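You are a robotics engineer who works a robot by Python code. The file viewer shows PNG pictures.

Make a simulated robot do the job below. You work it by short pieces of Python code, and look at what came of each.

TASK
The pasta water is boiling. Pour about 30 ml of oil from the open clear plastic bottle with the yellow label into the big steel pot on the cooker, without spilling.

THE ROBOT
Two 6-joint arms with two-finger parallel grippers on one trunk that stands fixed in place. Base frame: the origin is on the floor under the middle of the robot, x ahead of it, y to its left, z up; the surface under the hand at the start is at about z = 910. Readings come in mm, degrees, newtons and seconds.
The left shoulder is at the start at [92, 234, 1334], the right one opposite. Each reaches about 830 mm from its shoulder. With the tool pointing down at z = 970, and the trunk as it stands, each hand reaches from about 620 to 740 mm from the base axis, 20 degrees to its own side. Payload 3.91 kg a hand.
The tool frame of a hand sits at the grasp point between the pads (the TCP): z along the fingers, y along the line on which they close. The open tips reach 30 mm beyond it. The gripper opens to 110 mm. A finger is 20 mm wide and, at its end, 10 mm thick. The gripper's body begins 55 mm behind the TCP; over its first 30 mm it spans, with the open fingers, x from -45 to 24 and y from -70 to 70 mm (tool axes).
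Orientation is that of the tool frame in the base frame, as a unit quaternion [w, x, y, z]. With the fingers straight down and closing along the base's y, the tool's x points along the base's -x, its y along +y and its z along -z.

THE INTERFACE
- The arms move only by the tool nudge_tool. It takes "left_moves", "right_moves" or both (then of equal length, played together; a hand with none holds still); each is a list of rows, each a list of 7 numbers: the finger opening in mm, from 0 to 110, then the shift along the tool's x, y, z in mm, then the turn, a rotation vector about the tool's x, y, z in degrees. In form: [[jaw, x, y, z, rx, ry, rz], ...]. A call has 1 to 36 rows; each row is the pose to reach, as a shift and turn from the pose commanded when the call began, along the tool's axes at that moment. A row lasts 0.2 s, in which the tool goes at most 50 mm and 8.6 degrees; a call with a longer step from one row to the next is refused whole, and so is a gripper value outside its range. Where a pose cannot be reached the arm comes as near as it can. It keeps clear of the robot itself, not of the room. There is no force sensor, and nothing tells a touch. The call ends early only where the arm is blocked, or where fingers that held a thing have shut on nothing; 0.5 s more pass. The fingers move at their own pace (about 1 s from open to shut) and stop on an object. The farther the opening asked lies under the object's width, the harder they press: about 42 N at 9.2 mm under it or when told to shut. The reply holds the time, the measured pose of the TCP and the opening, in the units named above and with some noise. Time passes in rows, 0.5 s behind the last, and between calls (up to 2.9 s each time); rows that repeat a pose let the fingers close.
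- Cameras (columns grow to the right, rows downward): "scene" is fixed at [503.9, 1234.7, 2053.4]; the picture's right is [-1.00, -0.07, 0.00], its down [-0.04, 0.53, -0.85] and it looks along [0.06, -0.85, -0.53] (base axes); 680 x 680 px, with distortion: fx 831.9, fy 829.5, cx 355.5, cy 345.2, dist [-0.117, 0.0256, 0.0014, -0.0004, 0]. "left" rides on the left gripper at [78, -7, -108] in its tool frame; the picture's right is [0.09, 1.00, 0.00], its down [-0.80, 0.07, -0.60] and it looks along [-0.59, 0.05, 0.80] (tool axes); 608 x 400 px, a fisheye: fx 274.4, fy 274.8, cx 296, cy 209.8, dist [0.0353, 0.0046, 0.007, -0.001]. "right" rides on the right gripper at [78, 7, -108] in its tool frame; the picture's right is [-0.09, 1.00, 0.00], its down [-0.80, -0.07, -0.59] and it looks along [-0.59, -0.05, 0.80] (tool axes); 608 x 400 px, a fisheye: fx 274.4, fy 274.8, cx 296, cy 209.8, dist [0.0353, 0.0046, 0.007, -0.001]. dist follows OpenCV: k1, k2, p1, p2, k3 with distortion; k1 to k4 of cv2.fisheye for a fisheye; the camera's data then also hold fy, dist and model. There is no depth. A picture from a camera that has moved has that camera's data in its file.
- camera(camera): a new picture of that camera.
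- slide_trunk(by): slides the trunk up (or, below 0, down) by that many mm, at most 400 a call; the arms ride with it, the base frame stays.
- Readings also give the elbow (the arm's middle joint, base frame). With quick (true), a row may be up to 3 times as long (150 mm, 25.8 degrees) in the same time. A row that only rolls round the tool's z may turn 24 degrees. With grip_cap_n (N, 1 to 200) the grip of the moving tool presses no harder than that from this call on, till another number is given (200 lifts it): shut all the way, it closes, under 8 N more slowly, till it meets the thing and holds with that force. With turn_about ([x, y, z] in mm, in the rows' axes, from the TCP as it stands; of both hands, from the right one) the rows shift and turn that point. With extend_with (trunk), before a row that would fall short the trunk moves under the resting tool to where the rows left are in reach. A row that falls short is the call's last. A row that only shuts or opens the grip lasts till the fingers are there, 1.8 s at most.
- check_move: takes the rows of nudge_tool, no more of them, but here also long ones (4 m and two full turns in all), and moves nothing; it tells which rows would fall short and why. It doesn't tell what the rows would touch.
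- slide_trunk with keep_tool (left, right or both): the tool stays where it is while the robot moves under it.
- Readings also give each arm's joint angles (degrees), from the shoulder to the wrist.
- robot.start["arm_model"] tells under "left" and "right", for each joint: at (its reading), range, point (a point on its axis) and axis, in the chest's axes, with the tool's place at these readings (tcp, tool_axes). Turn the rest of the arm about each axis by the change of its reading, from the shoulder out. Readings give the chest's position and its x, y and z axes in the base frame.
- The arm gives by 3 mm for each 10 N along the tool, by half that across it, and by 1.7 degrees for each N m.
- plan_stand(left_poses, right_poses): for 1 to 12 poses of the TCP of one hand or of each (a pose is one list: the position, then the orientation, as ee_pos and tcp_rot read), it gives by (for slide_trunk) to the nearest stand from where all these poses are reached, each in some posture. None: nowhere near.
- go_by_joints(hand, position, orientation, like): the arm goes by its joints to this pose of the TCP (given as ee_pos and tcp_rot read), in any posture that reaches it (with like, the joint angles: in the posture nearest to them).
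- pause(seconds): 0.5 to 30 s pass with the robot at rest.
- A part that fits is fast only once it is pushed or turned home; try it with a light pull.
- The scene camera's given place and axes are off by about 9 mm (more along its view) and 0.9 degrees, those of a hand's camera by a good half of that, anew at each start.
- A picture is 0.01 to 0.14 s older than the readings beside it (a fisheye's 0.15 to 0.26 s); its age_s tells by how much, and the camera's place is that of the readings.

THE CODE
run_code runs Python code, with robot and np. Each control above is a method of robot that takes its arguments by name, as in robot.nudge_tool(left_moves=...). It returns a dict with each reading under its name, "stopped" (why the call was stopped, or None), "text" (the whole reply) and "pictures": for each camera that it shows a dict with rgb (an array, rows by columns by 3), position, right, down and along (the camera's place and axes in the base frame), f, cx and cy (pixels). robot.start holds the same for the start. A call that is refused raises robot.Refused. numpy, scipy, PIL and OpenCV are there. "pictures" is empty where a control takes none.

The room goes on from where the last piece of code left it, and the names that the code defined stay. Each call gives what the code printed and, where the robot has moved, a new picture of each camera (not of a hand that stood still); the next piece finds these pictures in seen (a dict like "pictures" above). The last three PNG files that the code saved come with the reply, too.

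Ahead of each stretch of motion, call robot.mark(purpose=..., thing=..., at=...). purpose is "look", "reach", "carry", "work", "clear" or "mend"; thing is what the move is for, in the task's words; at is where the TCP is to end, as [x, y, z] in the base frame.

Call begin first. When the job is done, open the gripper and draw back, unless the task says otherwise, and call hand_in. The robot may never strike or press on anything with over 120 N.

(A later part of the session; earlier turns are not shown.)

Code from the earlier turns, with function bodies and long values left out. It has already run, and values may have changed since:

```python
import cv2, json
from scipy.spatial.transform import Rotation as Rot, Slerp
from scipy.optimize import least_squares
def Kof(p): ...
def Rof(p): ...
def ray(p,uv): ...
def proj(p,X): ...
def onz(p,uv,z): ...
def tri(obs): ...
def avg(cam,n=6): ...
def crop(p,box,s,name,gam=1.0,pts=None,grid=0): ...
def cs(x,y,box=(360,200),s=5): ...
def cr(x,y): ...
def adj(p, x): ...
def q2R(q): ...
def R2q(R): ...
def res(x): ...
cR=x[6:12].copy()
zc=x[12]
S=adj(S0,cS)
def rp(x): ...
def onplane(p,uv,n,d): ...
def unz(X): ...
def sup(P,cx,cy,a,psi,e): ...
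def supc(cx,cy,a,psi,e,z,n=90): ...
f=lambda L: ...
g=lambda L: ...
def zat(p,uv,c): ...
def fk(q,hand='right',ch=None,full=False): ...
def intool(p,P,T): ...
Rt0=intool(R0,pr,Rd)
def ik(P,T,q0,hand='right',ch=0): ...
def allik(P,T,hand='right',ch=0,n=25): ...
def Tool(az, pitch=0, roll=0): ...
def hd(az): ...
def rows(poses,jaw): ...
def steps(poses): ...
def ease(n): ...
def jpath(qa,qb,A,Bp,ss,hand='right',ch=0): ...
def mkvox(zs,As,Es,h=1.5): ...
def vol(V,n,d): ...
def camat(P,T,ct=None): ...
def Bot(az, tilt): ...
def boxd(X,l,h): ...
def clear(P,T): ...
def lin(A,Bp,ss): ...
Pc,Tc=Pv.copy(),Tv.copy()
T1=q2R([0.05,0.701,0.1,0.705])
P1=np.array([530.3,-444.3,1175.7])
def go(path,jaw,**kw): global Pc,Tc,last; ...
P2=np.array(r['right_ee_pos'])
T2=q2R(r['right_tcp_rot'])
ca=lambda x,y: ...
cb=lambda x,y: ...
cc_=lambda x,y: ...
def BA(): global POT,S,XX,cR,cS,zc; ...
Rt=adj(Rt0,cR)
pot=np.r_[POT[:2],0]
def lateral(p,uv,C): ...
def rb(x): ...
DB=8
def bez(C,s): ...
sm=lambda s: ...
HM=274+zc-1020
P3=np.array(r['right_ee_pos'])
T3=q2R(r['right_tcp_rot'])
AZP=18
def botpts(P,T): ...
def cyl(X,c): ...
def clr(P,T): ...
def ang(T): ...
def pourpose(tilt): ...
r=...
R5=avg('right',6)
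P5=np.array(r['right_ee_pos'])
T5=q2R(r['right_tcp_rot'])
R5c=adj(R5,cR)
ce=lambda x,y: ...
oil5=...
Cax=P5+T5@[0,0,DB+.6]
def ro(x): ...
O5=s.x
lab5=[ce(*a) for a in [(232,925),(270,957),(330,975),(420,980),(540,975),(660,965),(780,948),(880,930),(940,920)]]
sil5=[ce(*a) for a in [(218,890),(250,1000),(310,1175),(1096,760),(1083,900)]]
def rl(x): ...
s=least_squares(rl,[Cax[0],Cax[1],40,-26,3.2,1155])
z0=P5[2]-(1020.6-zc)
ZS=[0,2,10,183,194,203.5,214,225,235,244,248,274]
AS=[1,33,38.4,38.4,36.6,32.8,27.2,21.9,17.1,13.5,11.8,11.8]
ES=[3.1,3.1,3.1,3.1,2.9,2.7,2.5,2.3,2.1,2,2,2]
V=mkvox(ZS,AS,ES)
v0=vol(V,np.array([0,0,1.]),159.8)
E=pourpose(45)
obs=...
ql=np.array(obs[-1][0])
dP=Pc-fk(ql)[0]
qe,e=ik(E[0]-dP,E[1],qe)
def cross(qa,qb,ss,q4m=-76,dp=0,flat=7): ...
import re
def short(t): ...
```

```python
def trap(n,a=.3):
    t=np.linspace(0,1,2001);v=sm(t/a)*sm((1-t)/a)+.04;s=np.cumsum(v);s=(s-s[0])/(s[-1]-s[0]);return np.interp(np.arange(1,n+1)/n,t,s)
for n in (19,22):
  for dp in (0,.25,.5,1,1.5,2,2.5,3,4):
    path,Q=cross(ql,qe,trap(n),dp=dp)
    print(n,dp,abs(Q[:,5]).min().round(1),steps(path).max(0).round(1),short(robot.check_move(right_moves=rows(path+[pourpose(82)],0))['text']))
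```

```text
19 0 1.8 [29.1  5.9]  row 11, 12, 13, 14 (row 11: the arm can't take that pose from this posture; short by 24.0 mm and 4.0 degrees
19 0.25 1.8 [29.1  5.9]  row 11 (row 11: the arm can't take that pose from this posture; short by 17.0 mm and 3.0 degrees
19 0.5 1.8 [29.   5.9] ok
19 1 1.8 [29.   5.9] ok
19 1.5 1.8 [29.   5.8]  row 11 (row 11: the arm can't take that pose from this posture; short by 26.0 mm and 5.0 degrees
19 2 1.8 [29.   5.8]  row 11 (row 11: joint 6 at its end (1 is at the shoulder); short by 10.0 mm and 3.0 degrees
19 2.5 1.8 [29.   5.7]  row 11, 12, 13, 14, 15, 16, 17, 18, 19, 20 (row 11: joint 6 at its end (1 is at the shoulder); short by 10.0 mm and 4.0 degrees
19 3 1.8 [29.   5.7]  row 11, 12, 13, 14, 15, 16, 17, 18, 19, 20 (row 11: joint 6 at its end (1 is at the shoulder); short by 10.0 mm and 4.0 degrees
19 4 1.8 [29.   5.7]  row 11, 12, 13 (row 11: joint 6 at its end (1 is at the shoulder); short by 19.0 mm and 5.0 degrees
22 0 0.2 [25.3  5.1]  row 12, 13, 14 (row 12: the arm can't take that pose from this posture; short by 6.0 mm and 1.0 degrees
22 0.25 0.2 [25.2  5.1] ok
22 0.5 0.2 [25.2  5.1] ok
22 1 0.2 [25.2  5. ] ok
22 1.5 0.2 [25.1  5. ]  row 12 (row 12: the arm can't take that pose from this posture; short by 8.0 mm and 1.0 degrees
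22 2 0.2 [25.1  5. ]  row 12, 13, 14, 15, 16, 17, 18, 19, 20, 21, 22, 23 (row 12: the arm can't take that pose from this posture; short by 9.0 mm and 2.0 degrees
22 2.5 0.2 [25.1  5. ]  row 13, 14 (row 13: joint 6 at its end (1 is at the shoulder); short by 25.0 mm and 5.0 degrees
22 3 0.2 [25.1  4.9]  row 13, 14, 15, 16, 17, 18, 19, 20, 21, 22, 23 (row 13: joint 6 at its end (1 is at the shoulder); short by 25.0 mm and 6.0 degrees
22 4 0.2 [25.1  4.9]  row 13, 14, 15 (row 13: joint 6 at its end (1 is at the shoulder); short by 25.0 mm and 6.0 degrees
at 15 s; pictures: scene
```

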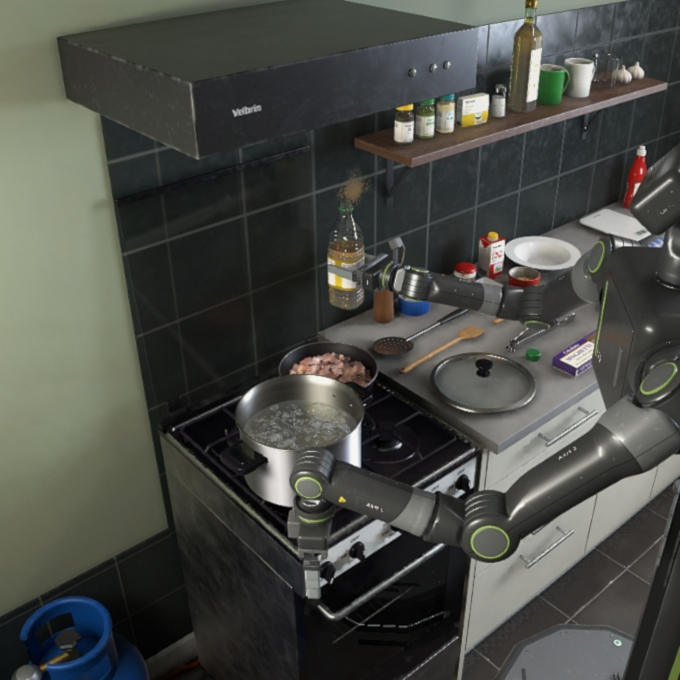

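```python
def pourpose(tilt):
    Tb=Bot(AZP,tilt);zm=np.interp(tilt,[40,50,60,70,80,90],[1272,1247,1212,1176,1146,1130]);off=np.interp(tilt,[40,70],[85,45])
    return pot-off*hd(AZP+90)+[0,0,zm]-HM*Tb[:,0]-DB*Tb[:,2],Tb
E=pourpose(70);qe,e=ik(E[0]-dP,E[1],qe);print(qe)
for n in (20,21,22,23):
  print(n,[(dp,short(robot.check_move(right_moves=rows(cross(ql,qe,trap(n,.4),dp=dp,q4m=-74)[0]+[pourpose(83)],0))['text'])[:9]) for dp in (0,.3,.6,.9,1.2,1.5)])
path,Q=cross(ql,qe,trap(22,.4),dp=.6,q4m=-74)
for (P,T),q in zip(path,Q):print(q.round(0),P.round(0),ang(T),'mouth r',round(np.linalg.norm((P+T@[HM,0,DB]-pot)[:2])),clr(P,T))
print([clr(*pourpose(t))['pot'] for t in (74,78,80,82)])
```

```text
[  31.756   18.144    0.      75.226 -119.353   22.091 -110.108]
20 [(0, ' row 12, '), (0.3, ' row 12 ('), (0.6, 'ok'), (0.9, 'ok'), (1.2, 'ok'), (1.5, 'ok')]
21 [(0, ' row 12, '), (0.3, 'ok'), (0.6, 'ok'), (0.9, 'ok'), (1.2, 'ok'), (1.5, ' row 12 (')]
22 [(0, 'ok'), (0.3, ' row 13 ('), (0.6, 'ok'), (0.9, 'ok'), (1.2, 'ok'), (1.5, ' row 13 (')]
23 [(0, ' row 13, '), (0.3, ' row 13 ('), (0.6, 'ok'), (0.9, 'ok'), (1.2, 'ok'), (1.5, 'ok')]
[  16.   44.    0.   85.  -28.  -32. -112.] [ 646. -583. 1136.] [-30.2  -0.5   0.2] mouth r 517 {'pot': 290, 'pan': 82, 'wall': 41, 'mill': 60, 'low': 1023, 'shelf': 106}
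[  16.   43.    0.   84.  -29.  -32. -112.] [ 647. -581. 1137.] [-29.9  -1.    0.6] mouth r 514 {'pot': 289, 'pan': 82, 'wall': 40, 'mill': 62, 'low': 1024, 'shelf': 108}
[  17.   43.    0.   84.  -31.  -31. -111.] [ 650. -577. 1140.] [-29.3  -2.1   1.4] mouth r 506 {'pot': 286, 'pan': 82, 'wall': 40, 'mill': 64, 'low': 1026, 'shelf': 111}
[  17.   42.    0.   84.  -34.  -29. -111.] [ 654. -571. 1144.] [-28.2  -3.8   2.9] mouth r 493 {'pot': 281, 'pan': 83, 'wall': 38, 'mill': 68, 'low': 1030, 'shelf': 118}
[  18.   41.    0.   84.  -39.  -27. -109.] [ 660. -561. 1151.] [-26.7  -6.3   5. ] mouth r 475 {'pot': 275, 'pan': 84, 'wall': 35, 'mill': 76, 'low': 1035, 'shelf': 128}
[  18.   40.    0.   83.  -46.  -24. -107.] [ 667. -547. 1158.] [-24.4  -9.4   7.9] mouth r 449 {'pot': 266, 'pan': 86, 'wall': 33, 'mill': 89, 'low': 1042, 'shelf': 144}
[  19.   38.    0.   83.  -54.  -21. -105.] [ 676. -528. 1166.] [-21.3 -12.4  11.8] mouth r 418 {'pot': 253, 'pan': 88, 'wall': 33, 'mill': 106, 'low': 1049, 'shelf': 155}
[  20.   37.    0.   82.  -62.  -17. -103.] [ 685. -505. 1171.] [-17.3 -14.8  16.7] mouth r 381 {'pot': 234, 'pan': 89, 'wall': 35, 'mill': 128, 'low': 1055, 'shelf': 172}
[  22.   35.    0.   81.  -69.  -13. -102.] [ 695. -480. 1173.] [-13.  -15.9  22.3] mouth r 342 {'pot': 214, 'pan': 90, 'wall': 39, 'mill': 146, 'low': 1057, 'shelf': 194}
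[  23.   33.    0.   81.  -73.   -9. -105.] [ 706. -455. 1171.] [ -8.6 -15.9  28. ] mouth r 304 {'pot': 194, 'pan': 89, 'wall': 45, 'mill': 164, 'low': 1057, 'shelf': 207}
[  24.   31.    0.   80.  -74.   -5. -111.] [ 715. -429. 1167.] [ -4.4 -15.1  33.8] mouth r 266 {'pot': 173, 'pan': 87, 'wall': 52, 'mill': 184, 'low': 1056, 'shelf': 220}
[  25.   29.    0.   79.  -74.   -1. -117.] [ 724. -403. 1164.] [ -0.1 -14.5  39.6] mouth r 228 {'pot': 150, 'pan': 88, 'wall': 60, 'mill': 206, 'low': 1056, 'shelf': 235}
[  26.   27.    0.   79.  -74.    3. -124.] [ 731. -376. 1163.] [  4.2 -14.   45.4] mouth r 190 {'pot': 127, 'pan': 88, 'wall': 70, 'mill': 229, 'low': 1057, 'shelf': 252}
[  27.   25.    0.   78.  -74.    7. -130.] [ 737. -348. 1162.] [  8.6 -13.8  51.2] mouth r 154 {'pot': 106, 'pan': 86, 'wall': 81, 'mill': 254, 'low': 1055, 'shelf': 271}
[  28.   24.    0.   77.  -79.   11. -132.] [ 741. -322. 1159.] [ 12.7 -12.8  56.6] mouth r 121 {'pot': 86, 'pan': 85, 'wall': 93, 'mill': 279, 'low': 1053, 'shelf': 288}
[  29.   22.    0.   77.  -89.   14. -127.] [ 746. -300. 1152.] [ 15.7 -10.3  61.1] mouth r 93 {'pot': 68, 'pan': 81, 'wall': 103, 'mill': 300, 'low': 1050, 'shelf': 301}
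[  30.   21.    0.   76. -100.   17. -121.] [ 751. -284. 1142.] [17.2 -7.  64.4] mouth r 73 {'pot': 55, 'pan': 78, 'wall': 110, 'mill': 317, 'low': 1046, 'shelf': 314}
[  31.   20.    0.   76. -109.   19. -116.] [ 755. -274. 1133.] [17.8 -4.2 66.7] mouth r 60 {'pot': 47, 'pan': 74, 'wall': 114, 'mill': 329, 'low': 1043, 'shelf': 324}
[  31.   19.    0.   75. -114.   21. -113.] [ 757. -268. 1127.] [17.9 -2.1 68.3] mouth r 52 {'pot': 41, 'pan': 72, 'wall': 116, 'mill': 337, 'low': 1041, 'shelf': 331}
[  32.   18.    0.   75. -117.   21. -111.] [ 759. -264. 1123.] [18.  -0.9 69.3] mouth r 48 {'pot': 35, 'pan': 71, 'wall': 118, 'mill': 342, 'low': 1040, 'shelf': 335}
[  32.   18.    0.   75. -119.   22. -110.] [ 759. -263. 1121.] [18.  -0.3 69.8] mouth r 46 {'pot': 33, 'pan': 71, 'wall': 119, 'mill': 344, 'low': 1040, 'shelf': 337}
[  32.   18.    0.   75. -119.   22. -110.] [ 760. -262. 1121.] [18.  0. 70.] mouth r 45 {'pot': 31, 'pan': 71, 'wall': 119, 'mill': 346, 'low': 1039, 'shelf': 338}
[28, 24, 21, 21]
at 15 s; pictures: scene
```

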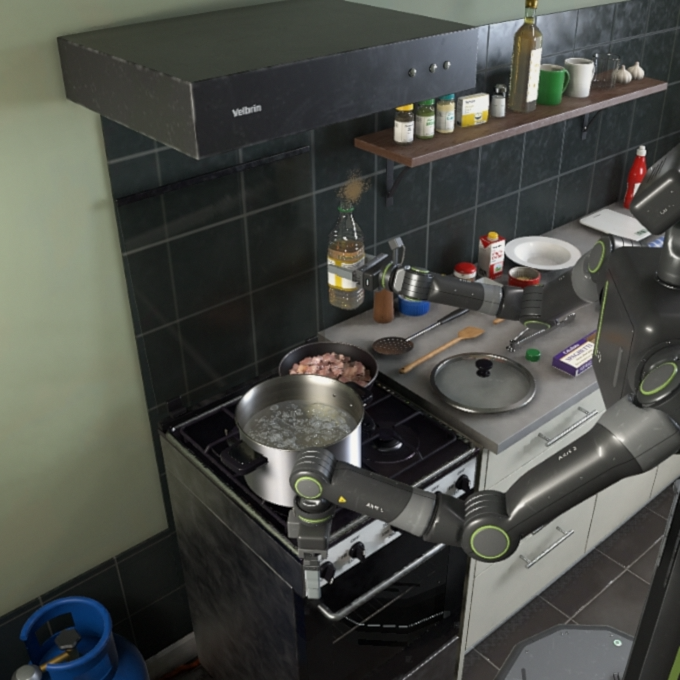

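```python
carry,Q=cross(ql,qe,trap(21,.4),dp=.7,q4m=-74);carry[-1]=E
robot.mark(purpose='carry',thing='the oil bottle to the big steel pot',at=E[0].tolist())
r=go(carry,0);print(r['text'])
```

```text
t 20.4 stop None pos [760.0, -261.1, 1120.0] err [ 0.4  0.8 -0.5] [-0.01 -0.06  0.23] open 77.1 q [31.6, 18.3, 0.0, 75.2, -118.4, 21.8, -110.8]
time: 20.4
left_ee_pos: [641.9, 235.7, 983.4]
left_tcp_rot: [-0.001, 0.0, 1.0, 0.0]
left_opening: 110.0
left_joint angles: [45.4, 9.9, 0.0, 63.9, 11.7, -108.0, 6.9]
left_elbow: [354.9, 265.9, 1103.4]
right_ee_pos: [760.0, -261.1, 1120.0]
right_tcp_rot: [0.309, 0.51, 0.49, 0.636]
right_opening: 77.1
right_joint angles: [31.6, 18.3, 0.0, 75.2, -118.4, 21.8, -110.8]
right_elbow: [287.0, -329.5, 1058.6]
right joints allow a turn about the tool's z of: [280.0, -60.0]
trunk travel left (down, up): [-824.0, 116.0]
chest position: [8.2, -1.5, 1329.2]
chest axes: [[1.0, 0.0, -0.0063], [0.0, 1.0, 0.0008], [0.0063, -0.0008, 1.0]]
at 20 s; pictures: scene, right
```

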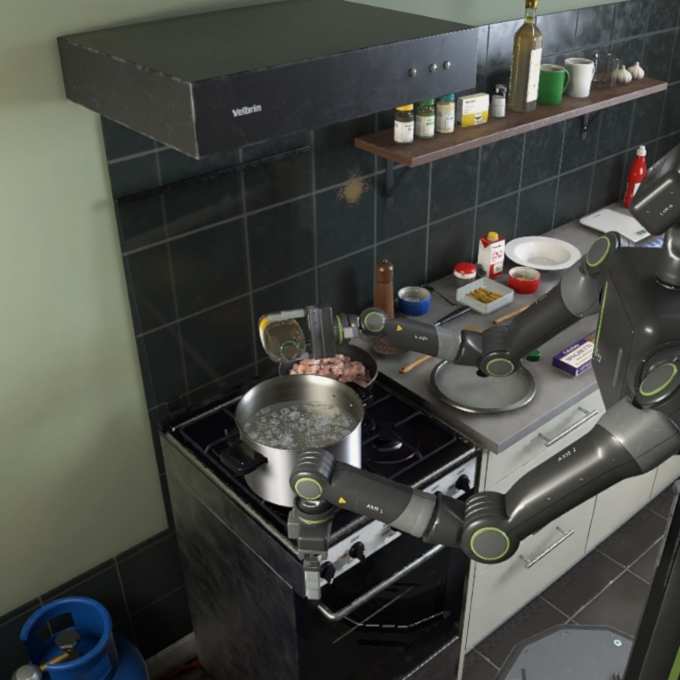

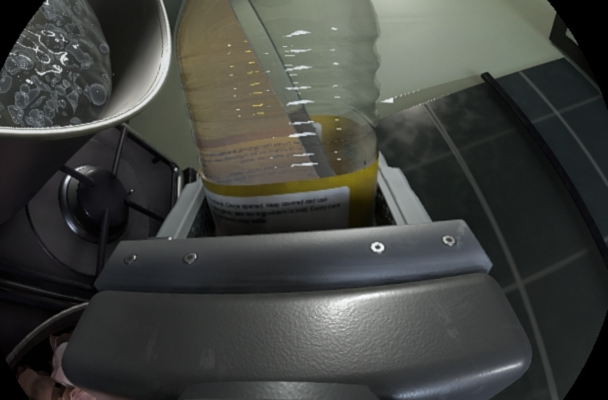

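```python
S6=avg('scene',4);R6=avg('right',5);P6=np.array(r['right_ee_pos']);T6=q2R(r['right_tcp_rot']);R6c=adj(R6,cR)
lip=P6+T6@[HM,-12,DB]
crop(R6,(0,0,400,260),4,'a.png',.8,grid=10,pts=proj(R6c,np.r_[supc(*POT[:3],0,2,POT[3],180),[[lip[0],lip[1],z] for z in range(1005,1140,5)]]))
crop(R6,(200,0,350,190),7,'c.png',.8,grid=10)
crop(S6,(225,290,375,460),7,'b.png',.7,grid=10,pts=proj(S,[P6+T6@[HM-18.4,0,DB]]+[[lip[0],lip[1],z] for z in range(1005,1140,10)]))
```

```text
at 20 s; pictures: a.png, c.png, b.png
```

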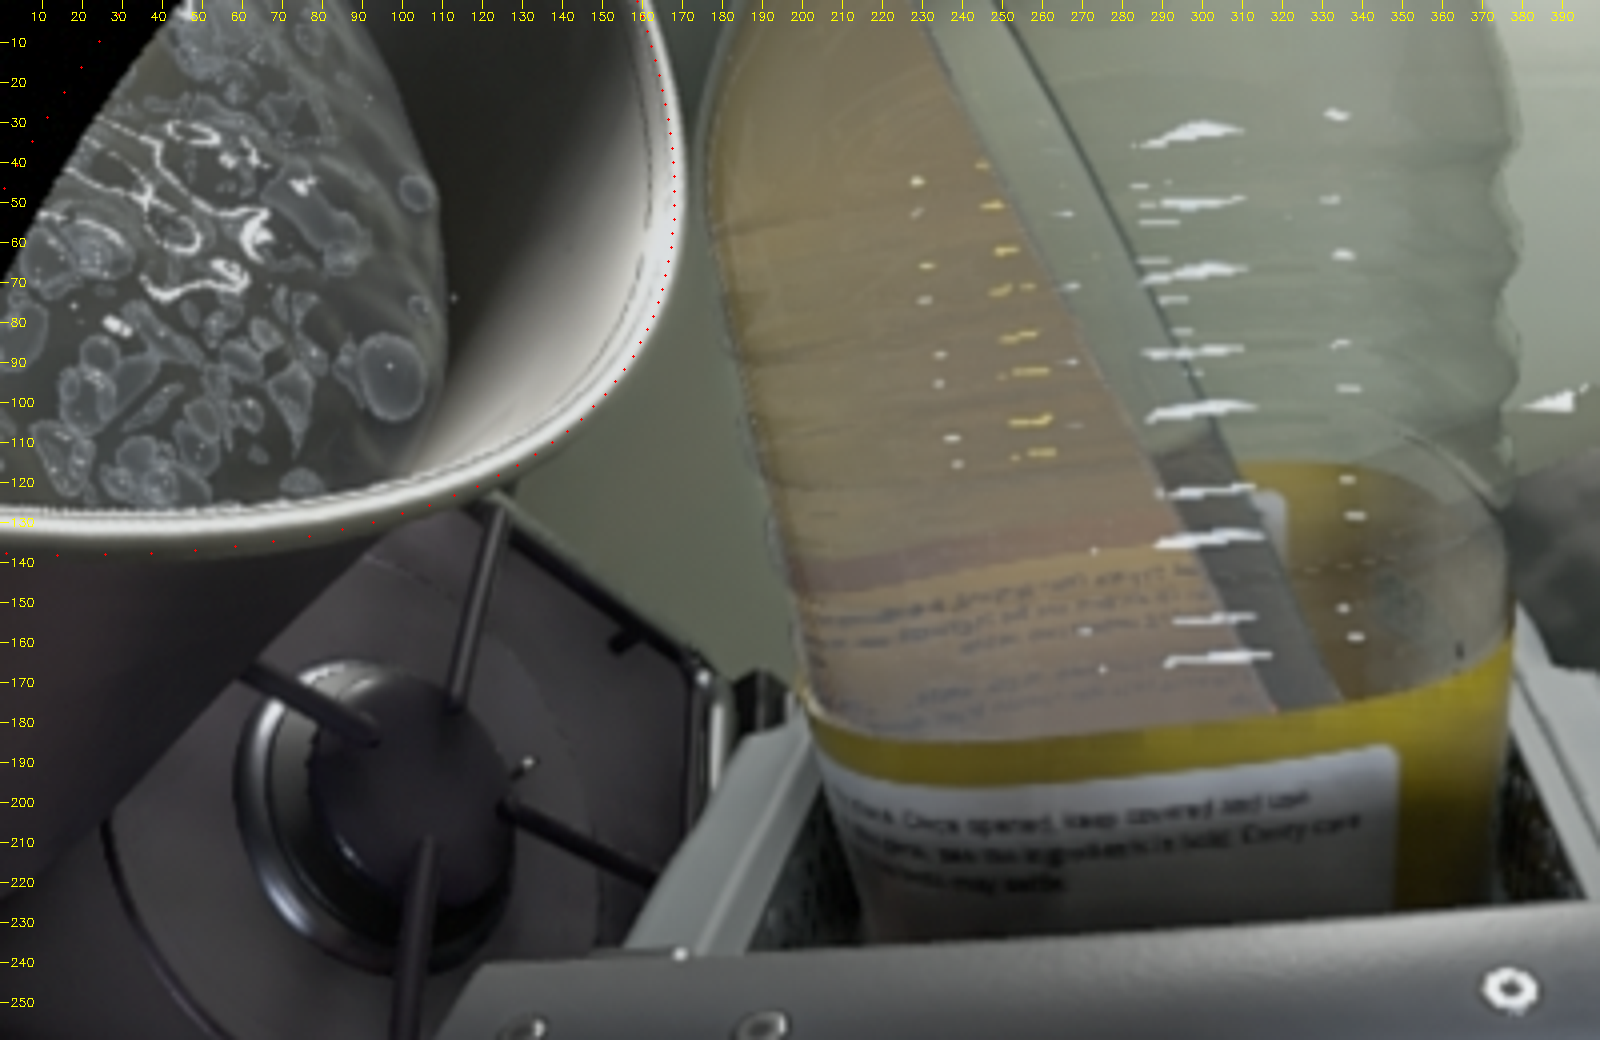

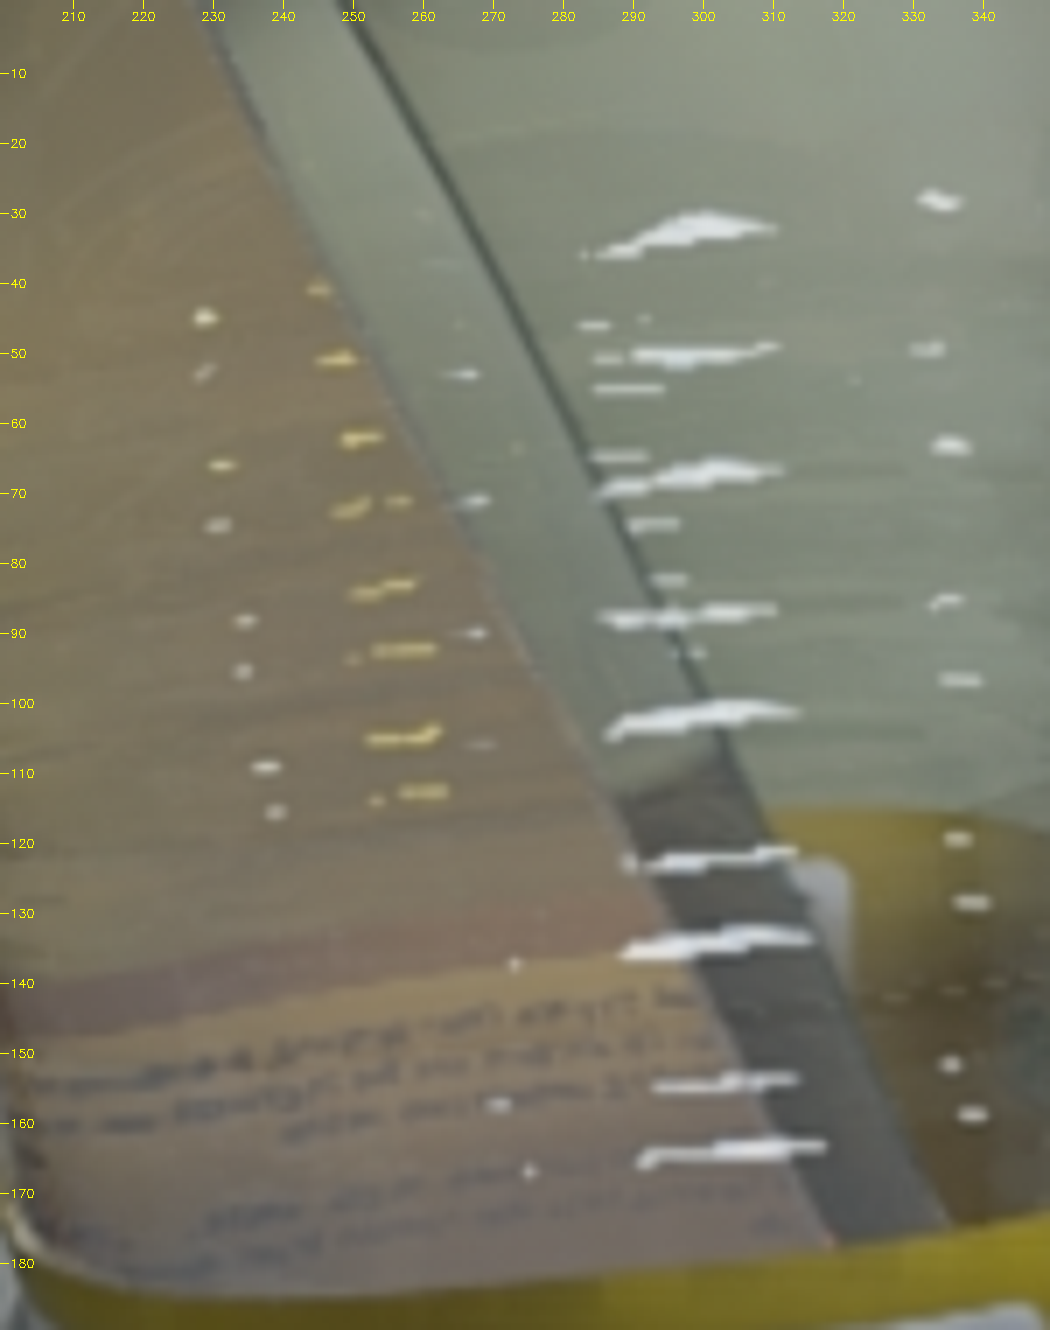

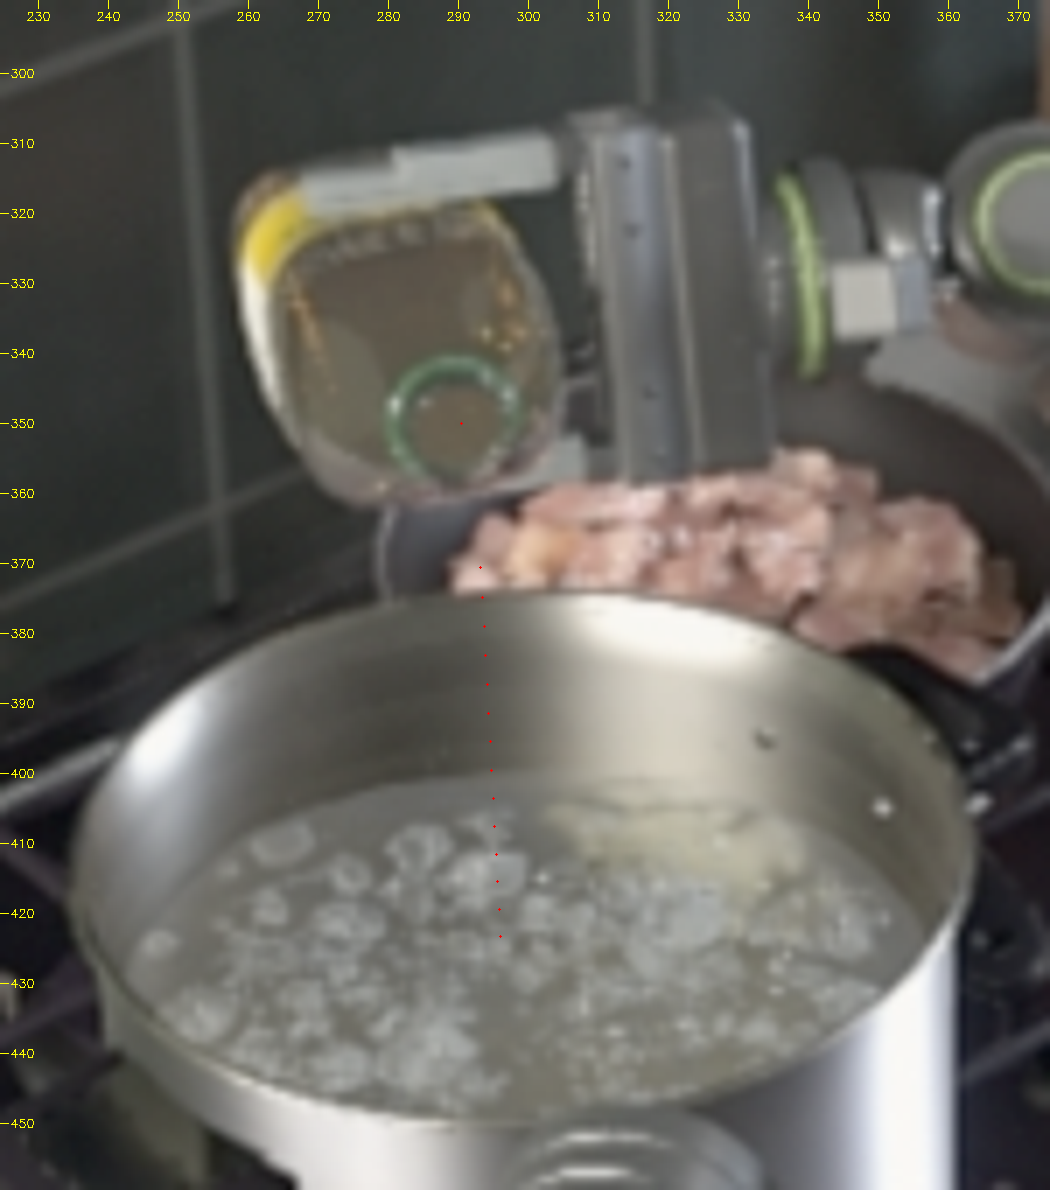

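```python
import time
from scipy.ndimage import gaussian_filter, gaussian_filter1d
ZG=112.5;PSI=np.radians(4.3)
# bottle coords (X,Y,Z) from tool coords: Z along axis, Y toward tool -y (down when pouring), X along tool z
MB=np.array([[0,-np.sin(PSI),np.cos(PSI)],[0,-np.cos(PSI),-np.sin(PSI)],[1,0,0]]);OB0=np.array([-ZG,-.5,8.5])
Vc=mkvox(ZS,AS,ES,2.0);v0c=vol(Vc,np.array([0,0,1.]),159.8)
def hit(uv):
    d=ray(Rt,uv)@MB.T;o=MB@(Rt['position']-OB0);t=np.arange(60,140,.25);X=o+d[:,None]*t[None,:,None]
    a=np.interp(X[...,2],ZS,AS);e=np.interp(X[...,2],ZS,ES);ins=(abs(X[...,0])**e+abs(X[...,1])**e)**(1/e)<a
    return X[np.arange(len(d)),ins.argmax(1)]
def edge(p):
    a=p['rgb'].astype(float);c=(a[...,0]-a[...,1])/(a.sum(2)+30);c=gaussian_filter(c[:180],(1,1.0));g=-np.gradient(c,axis=1)
    vs=np.r_[4:174];xs=np.arange(608);best=None
    # search the curve u = a + b v + c v^2 with the strongest oil-to-surface step
    A,Bq=np.meshgrid(np.arange(222,290,1.),np.arange(280,325,1.),indexing='ij');w=vs/178.
    Uc=A[...,None]*(1-w)+Bq[...,None]*w+(Bq-A)[...,None]*.075*w*(1-w)
    sc=np.clip(g,-.008,.008)[vs,np.round(Uc).astype(int)].sum(-1);i=np.unravel_index(sc.argmax(),sc.shape);u=Uc[i]
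    out=[]
    for v,u0 in zip(vs,u):
        k=np.arange(int(round(u0))-3,int(round(u0))+4);gg=np.clip(g[v,k],0,None)**2
        if a[max(0,v-2):v+3,k[0]-2:k[-1]+3].max()>175 or gg.max()<.003**2:continue
        out.append(((k*gg).sum()/gg.sum(),v))
    return np.array(out)
def gray(p):a=p['rgb'].astype(np.float32).mean(2);return a/a[190:225,240:340].mean()
G6=gray(R6)
def shift(p,box):
    x0,y0,x1,y1=box;m=cv2.matchTemplate(gray(p)[y0-5:y1+5,x0-5:x1+5],G6[y0:y1,x0:x1],cv2.TM_CCOEFF_NORMED);j,i=np.unravel_index(m[1:-1,1:-1].argmax(),(9,9));j+=1;i+=1
    f=lambda a,b,c:.5*(a-c)/(a-2*b+c);return np.array([i-5+f(*m[j,i-1:i+2]),j-5+f(*m[j-1:j+2,i])])
def meter(p):
    uv=edge(p);sh=shift(p,(300,182,360,218));X=hit(uv-sh)
    Tm=Rof(p)@np.linalg.inv(Rof(Rt0));n=MB@Tm[2];n/=np.linalg.norm(n);h=X@n
    k=np.polyfit(X[:,2]-150,h,1);ok=abs(h-np.polyval(k,X[:,2]-150))<.4;k=np.polyfit(X[ok,2]-150,h[ok],1)
    return dict(v=round(vol(Vc,n,k[1])-v0c,1),tilt=round(float(np.degrees(np.arccos(n[2]))),2),slope=round(float(np.degrees(k[0])),2),head=round(float(k[1]-n@[0,11.8,274]),2),sh=sh.round(2).tolist(),n=int(ok.sum()),sd=round(float(np.std(h[ok]-np.polyval(k,X[ok,2]-150))),2))
t=time.time();print(meter(R6),time.time()-t,meter(seen['right']))
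for i in range(4):
    t=time.time();rr=robot.camera(camera='right');p=rr['pictures']['right'];print(round(time.time()-t,2),meter(p),[k for k in rr])
print(shift(R5,(300,182,360,218)))
crop(p,(200,0,350,190),6,'c.png',.8,grid=10,pts=edge(p))
```

```text
{'v': 10.9, 'tilt': 69.71, 'slope': 0.22, 'head': -24.45, 'sh': [0.0, 0.01], 'n': 142, 'sd': 0.11} 0.030869483947753906 {'v': 10.5, 'tilt': 69.71, 'slope': 0.34, 'head': -24.49, 'sh': [-0.0, 0.0], 'n': 137, 'sd': 0.12}
0.87 {'v': 10.2, 'tilt': 69.71, 'slope': 0.31, 'head': -24.51, 'sh': [-0.0, 0.0], 'n': 137, 'sd': 0.12} ['stopped', 'text', 'taken', 'pictures']
0.44 {'v': 10.4, 'tilt': 69.71, 'slope': 0.38, 'head': -24.5, 'sh': [-0.0, 0.01], 'n': 148, 'sd': 0.13} ['stopped', 'text', 'taken', 'pictures']
0.42 {'v': 9.1, 'tilt': 69.71, 'slope': 0.52, 'head': -24.62, 'sh': [-0.0, 0.0], 'n': 134, 'sd': 0.12} ['stopped', 'text', 'taken', 'pictures']
0.41 {'v': 10.9, 'tilt': 69.71, 'slope': 0.22, 'head': -24.45, 'sh': [-0.0, 0.0], 'n': 146, 'sd': 0.12} ['stopped', 'text', 'taken', 'pictures']
[ 2.294 -1.586]
at 20 s; pictures: c.png
```

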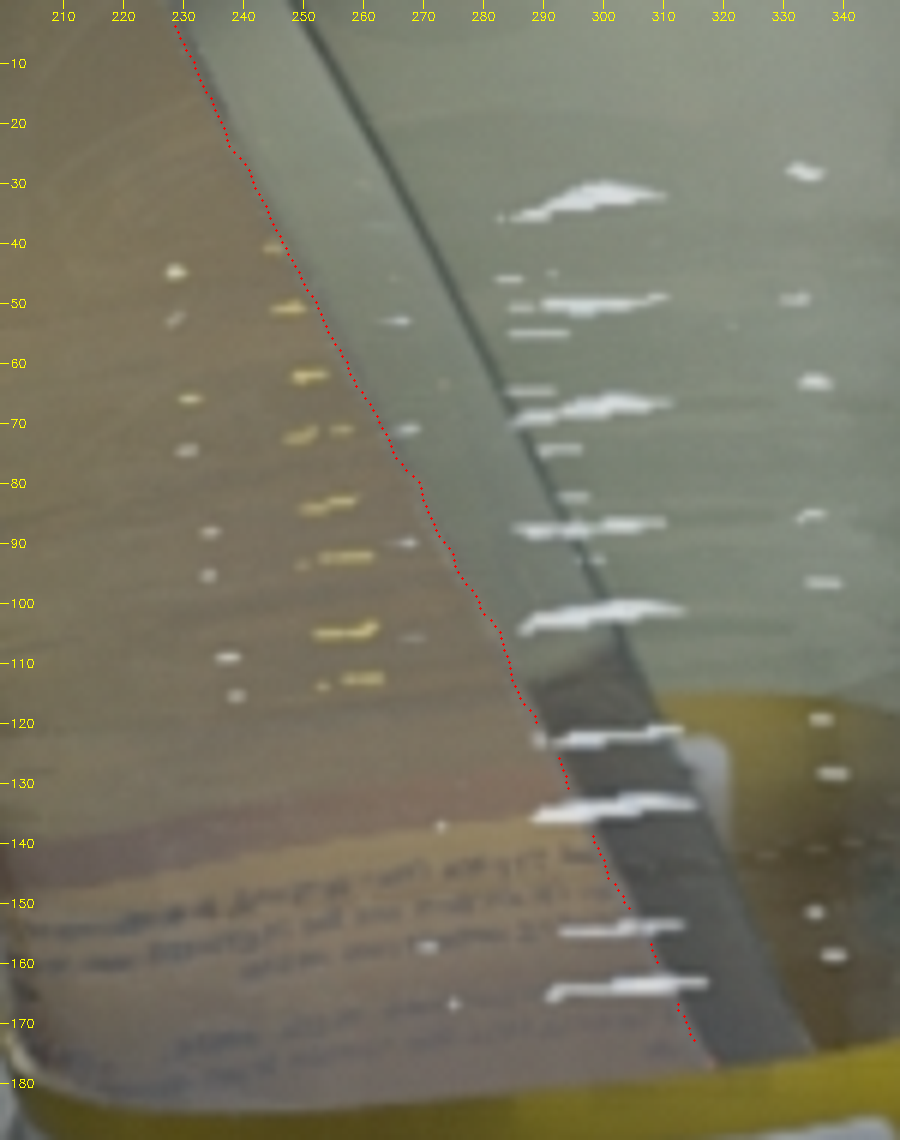

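```python
def pourpose(tilt):
    Tb=Bot(AZP,tilt);zm=np.interp(tilt,[70,77,80,90],[1176,1164,1155,1135]);off=np.interp(tilt,[70,77],[45,18])
    return pot-off*hd(AZP+90)+[0,0,zm]-HM*Tb[:,0]-DB*Tb[:,2],Tb
HP=np.array([[x,y,z] for x in(-10,10) for y in(-54,54) for z in range(-55,31,10)]+[[x,y,z] for x in(-45,24) for y in(-62,62) for z in(-55,-80,-110)]+[[100,y,z] for y in(-15,30) for z in(-100,-135)])
print([(t,clr(*pourpose(t))['pot']) for t in (70,72,74,77,80,82,84)])
robot.mark(purpose='work',thing='pour about 30 ml of oil into the big steel pot',at=pourpose(81)[0].tolist())
TILT=77.;r=go([pourpose(70+7*s) for s in ease(7)],0)
for i in range(3):
    p=robot.camera(camera='right')['pictures']['right'];print(meter(p))
R7=p;S7=avg('scene',2)
crop(p,(0,0,400,230),3,'a.png',.8,grid=20,pts=edge(p))
crop(S7,(225,290,375,460),6,'b.png',.7,grid=10)
```

```text
[(70, 31), (72, 30), (74, 28), (77, 27), (80, 24), (82, 25), (84, 25)]
t 22.2 stop None pos [754.1, -241.1, 1127.7] err [1.1 0.4 0.2] [ 0.25 -0.07  0.07] open 77.1 q [30.9, 16.0, 0.0, 79.0, -128.1, 23.2, -109.9]
{'v': -23.1, 'tilt': 76.94, 'slope': 0.91, 'head': -9.85, 'sh': [-0.2, -0.36], 'n': 144, 'sd': 0.12}
{'v': -15.3, 'tilt': 76.95, 'slope': 0.35, 'head': -9.31, 'sh': [-0.18, -0.35], 'n': 141, 'sd': 0.13}
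{'v': -15.5, 'tilt': 76.95, 'slope': 0.4, 'head': -9.33, 'sh': [-0.19, -0.36], 'n': 138, 'sd': 0.13}
at 23 s; pictures: scene, right, a.png, b.png
```

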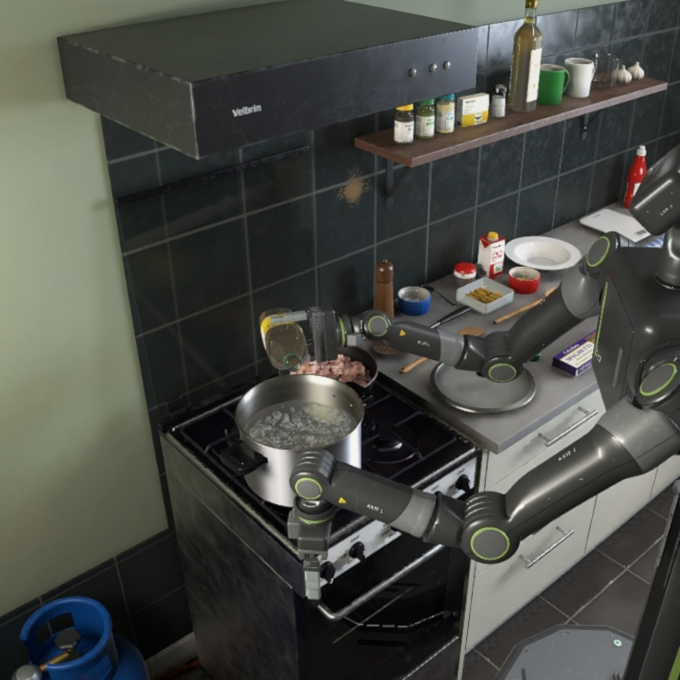

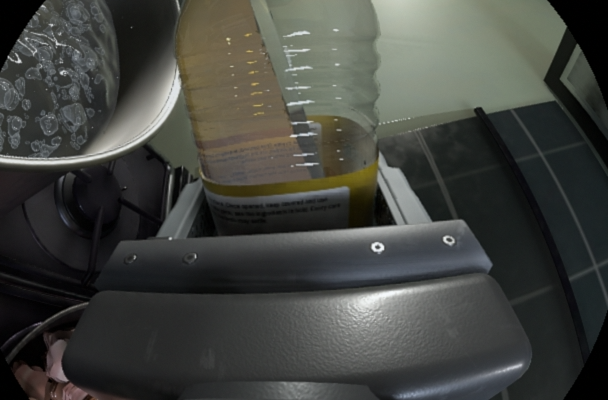

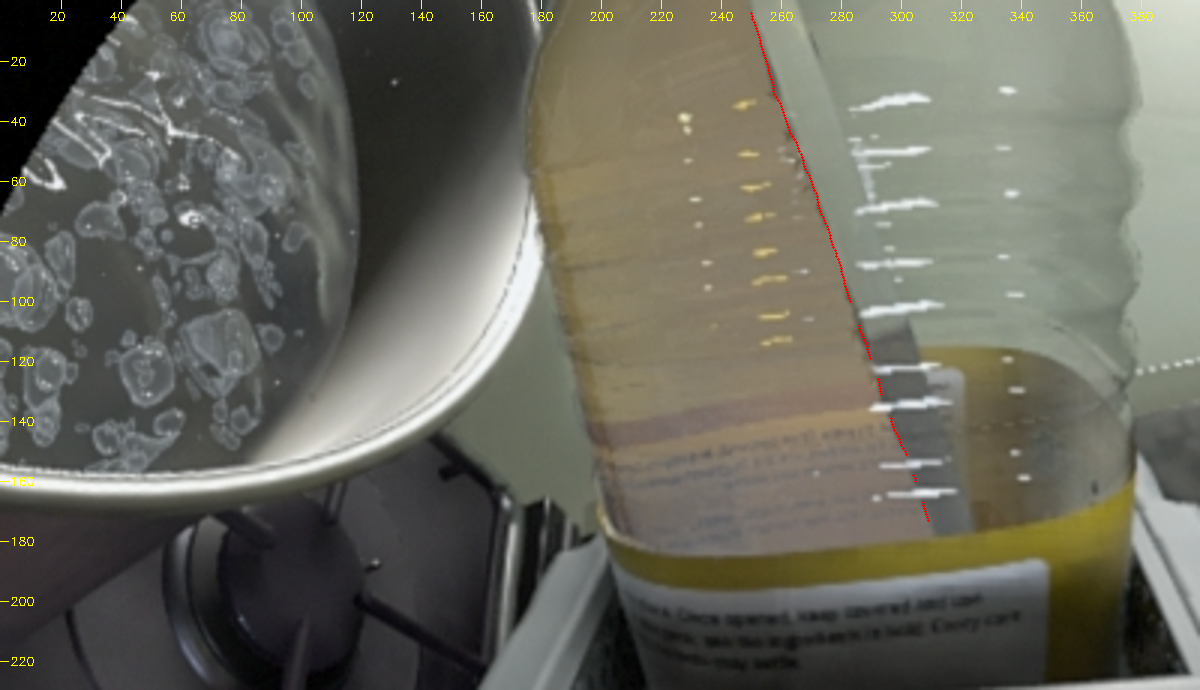

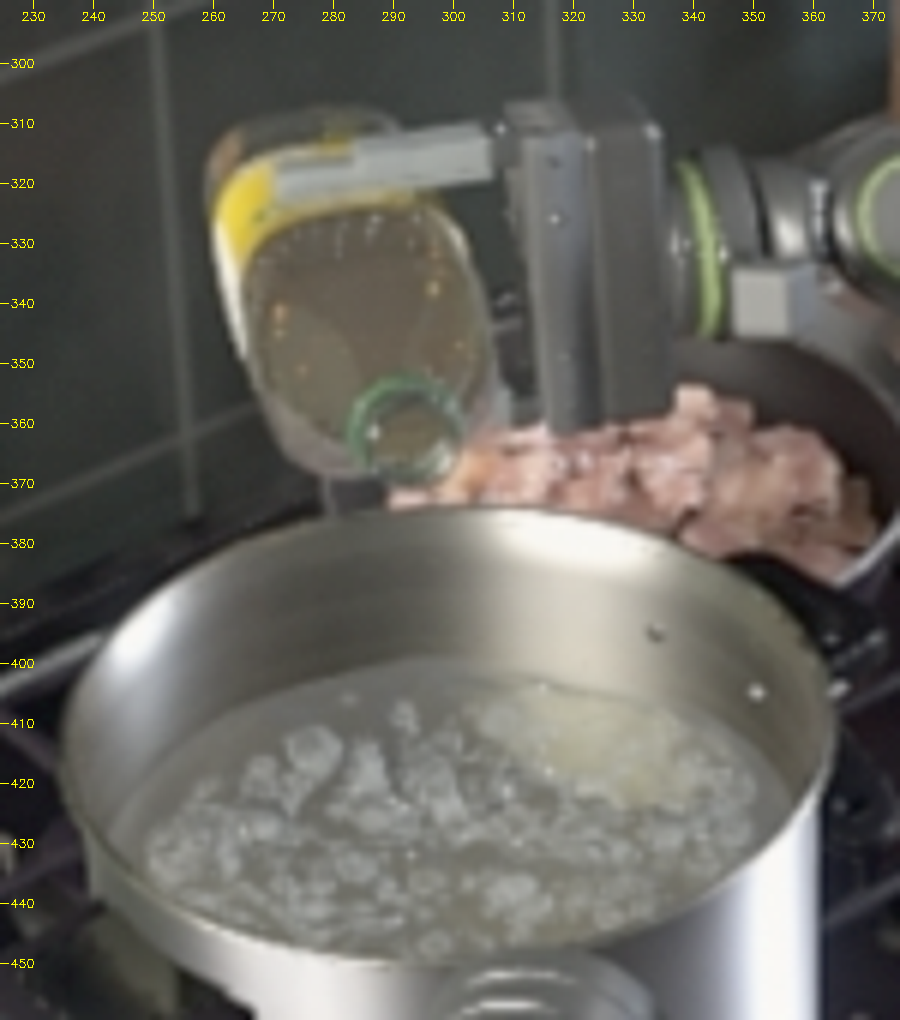

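```python
R7=avg('right',5);print(meter(R7))
def plane(p):
    uv=edge(p);sh=shift(p,(300,182,360,218));X=hit(uv-sh+[2.29,-1.59])
    Tm=Rof(p)@np.linalg.inv(Rof(Rt0));n=MB@Tm[2];n/=np.linalg.norm(n);h=X@n
    k=np.polyfit(X[:,2]-150,h,1);return n,k[1]
pl6,pl7=plane(R6),plane(R7);print(pl6,pl7)
for n,d in (pl6,pl7):print('axis crossing',d/n[2])
from scipy.optimize import brentq
def test(nm,zs,As,Es):
    V=mkvox(zs,As,Es,2.0);v0=vol(V,np.array([0,0,1.]),159.8)
    def cap(th):
        n=np.array([0,-np.sin(np.radians(th)),np.cos(np.radians(th))]);return vol(V,n,n@[0,As[-1],274])-v0
    print(nm,'tot',round(V[1].sum()),'v0',round(v0),[round(vol(V,n,d)-v0,1) for n,d in (pl6,pl7)],'dlevel',[round(d-brentq(lambda x:vol(V,n,x)-v0,-50,200),2) for n,d in (pl6,pl7)],'onset',round(brentq(cap,60,89),1))
test('base',ZS,AS,ES)
test('circ',ZS,AS,[2]*12)
test('circ eq',ZS,np.array(AS)*np.interp(ES,[2,3.1],[1,1.064]),[2]*12)
test('e4',ZS,AS,np.interp(ES,[2,3.1],[2,4]))
test('sq shoulder',ZS,AS,[3.1]*9+[2,2,2])
test('fat shoulder',ZS,np.array(AS)+[0,0,0,0,1,2,2,2,2,1,0,0],[3.1]*9+[2,2,2])
crop(R7,(200,0,350,190),7,'c.png',.8,grid=10)
```

```text
{'v': -15.4, 'tilt': 76.95, 'slope': 0.38, 'head': -9.32, 'sh': [-0.18, -0.36], 'n': 138, 'sd': 0.13}
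(array([-0.069, -0.935,  0.347]), np.float64(60.41948294453627)) (array([-0.075, -0.971,  0.226]), np.float64(41.95858402633857))
axis crossing 174.21471384135512
axis crossing 185.78573136577313
base tot 1128 v0 824 [20.7, -2.7] dlevel [np.float64(1.85), np.float64(-0.19)] onset 80.1
circ tot 1003 v0 728 [25.4, 11.2] dlevel [np.float64(2.48), np.float64(0.84)] onset 80.6
circ eq tot 1127 v0 825 [21.1, -1.1] dlevel [np.float64(1.87), np.float64(-0.08)] onset 80.2
e4 tot 1174 v0 859 [18.8, -8.4] dlevel [np.float64(1.63), np.float64(-0.56)] onset 79.9
sq shoulder tot 1133 v0 824 [22.4, -0.2] dlevel [np.float64(1.99), np.float64(-0.02)] onset 80.2
fat shoulder tot 1151 v0 824 [27.9, 7.3] dlevel [np.float64(2.41), np.float64(0.49)] onset 80.4
at 23 s; pictures: c.png
```

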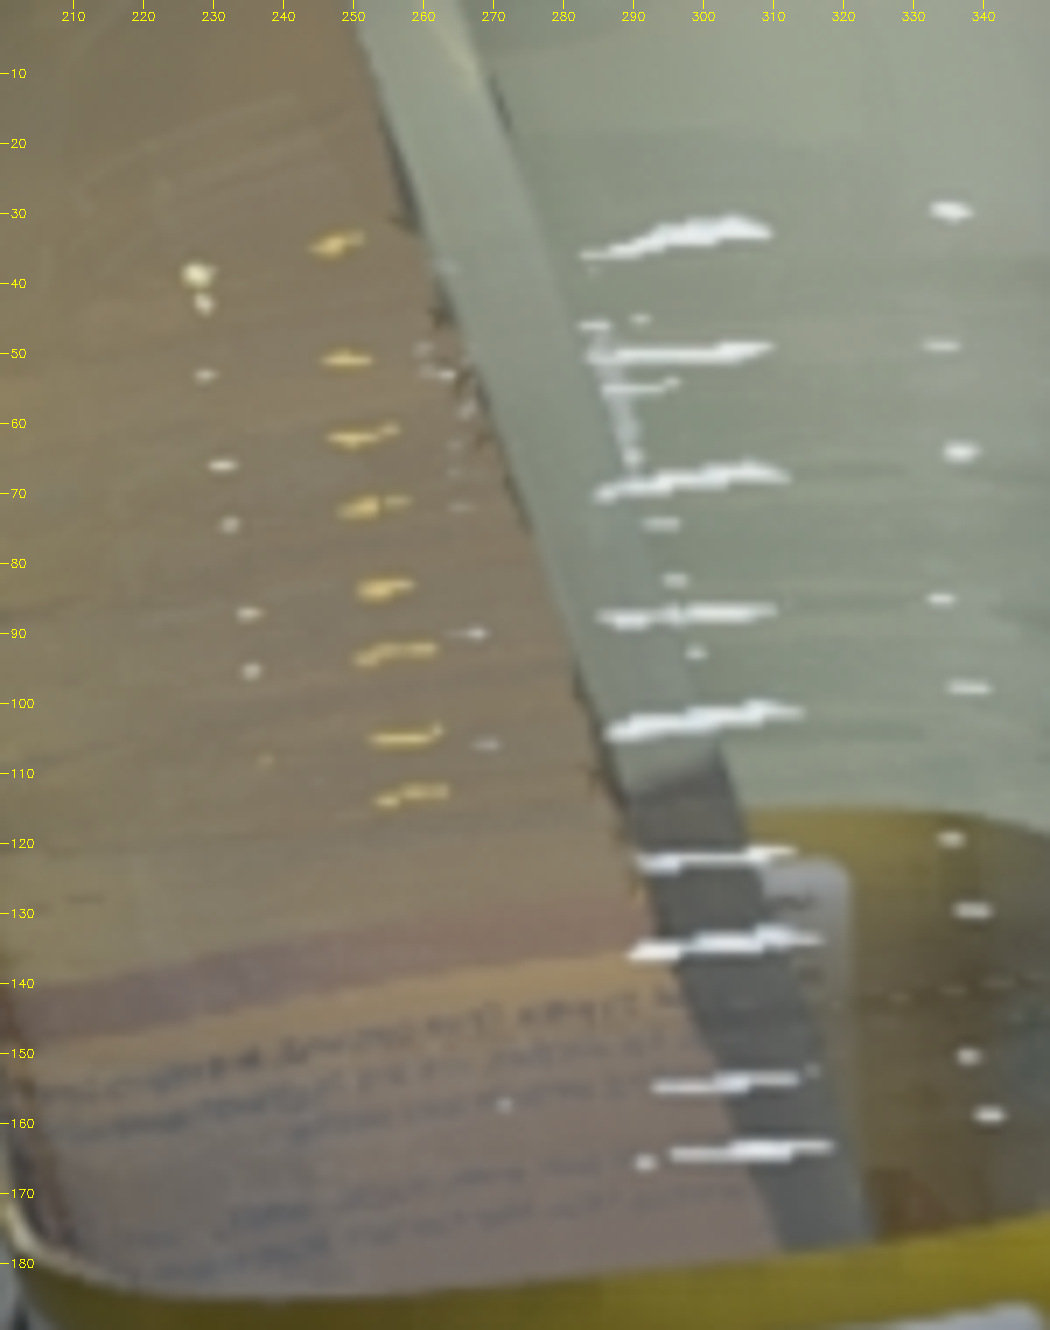

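```python
def hit2(uv,far=False):
    d=ray(Rt,uv)@MB.T;o=MB@(Rt['position']-OB0);t=np.arange(60,260,.25)
    if far:t=t[::-1]
    X=o+d[:,None]*t[None,:,None]
    a=np.interp(X[...,2],ZS,AS);e=np.interp(X[...,2],ZS,ES);ins=(abs(X[...,0])**e+abs(X[...,1])**e)**(1/e)<a
    return X[np.arange(len(d)),ins.argmax(1)]
cf=lambda L:np.array([cs(x,y,(200,0),7) for x,y in L])
for p,pl_,F,Nn in ((R6,pl6,[(352,0),(465,200),(570,400),(640,550),(730,750),(790,870),(870,1050),(950,1225)],[(205,0),(300,200),(392,400),(500,620),(615,800),(700,990),(760,1100),(835,1240)]),(R7,pl7,[(455,0),(508,130),(562,300),(660,560),(720,760),(755,870),(815,1050),(875,1235)],[(352,0),(415,220),(500,460),(560,630),(625,810),(700,1020),(740,1130),(780,1245)])):
    n,d=pl_;sh=shift(p,(300,182,360,218))
    for L,far in ((Nn,False),(F,True)):
        X=hit2(cf(L)-sh+[2.29,-1.59],far);print('far' if far else 'near',X[:,2].round(0),(X@n-d).round(2))
```

```text
near [197. 188. 179. 170. 161. 152. 146. 138.] [ 0.6   0.4  -0.04 -0.36  0.45 -0.    0.18  0.43]
far [205. 189. 172. 160. 142. 131. 115.  98.] [ 0.33  0.31  0.4   0.07 -0.4  -0.09 -0.16  0.36]
near [196. 186. 176. 169. 160. 150. 144. 138.] [ 0.59  0.09  0.03 -0.04  0.01  0.08  0.19  0.25]
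far [204. 194. 180. 158. 141. 131. 114.  95.] [ 0.32  0.49 -0.05  0.61  0.15  0.12  0.44  0.84]
at 23 s; pictures: none, as the robot has not moved
```

```python
r=go([pourpose(77+2*s) for s in (.35,.7,.9,1)],0);TILT=79.
for i in range(4):
    p=robot.camera(camera='right')['pictures']['right'];print(meter(p))
R8=p;S8=avg('scene',3)
crop(p,(0,0,400,230),3,'a.png',.8,grid=20,pts=edge(p))
crop(S8,(255,330,335,450),8,'b.png',.8,grid=10)
```

```text
t 24.0 stop None pos [753.4, -240.9, 1127.0] err [ 0.   1.7 -0.1] [ 0.31 -0.11  0.21] open 77.1 q [31.0, 16.1, 0.0, 78.8, -127.8, 23.2, -112.1]
{'v': -11.9, 'tilt': 78.75, 'slope': 0.22, 'head': -4.38, 'sh': [-0.31, -0.41], 'n': 131, 'sd': 0.11}
{'v': -15.2, 'tilt': 78.74, 'slope': 0.46, 'head': -4.6, 'sh': [-0.31, -0.41], 'n': 131, 'sd': 0.1}
{'v': -14.1, 'tilt': 78.74, 'slope': 0.36, 'head': -4.53, 'sh': [-0.32, -0.42], 'n': 133, 'sd': 0.1}
{'v': -14.9, 'tilt': 78.74, 'slope': 0.45, 'head': -4.58, 'sh': [-0.32, -0.41], 'n': 141, 'sd': 0.11}
at 24 s; pictures: scene, a.png, b.png
```

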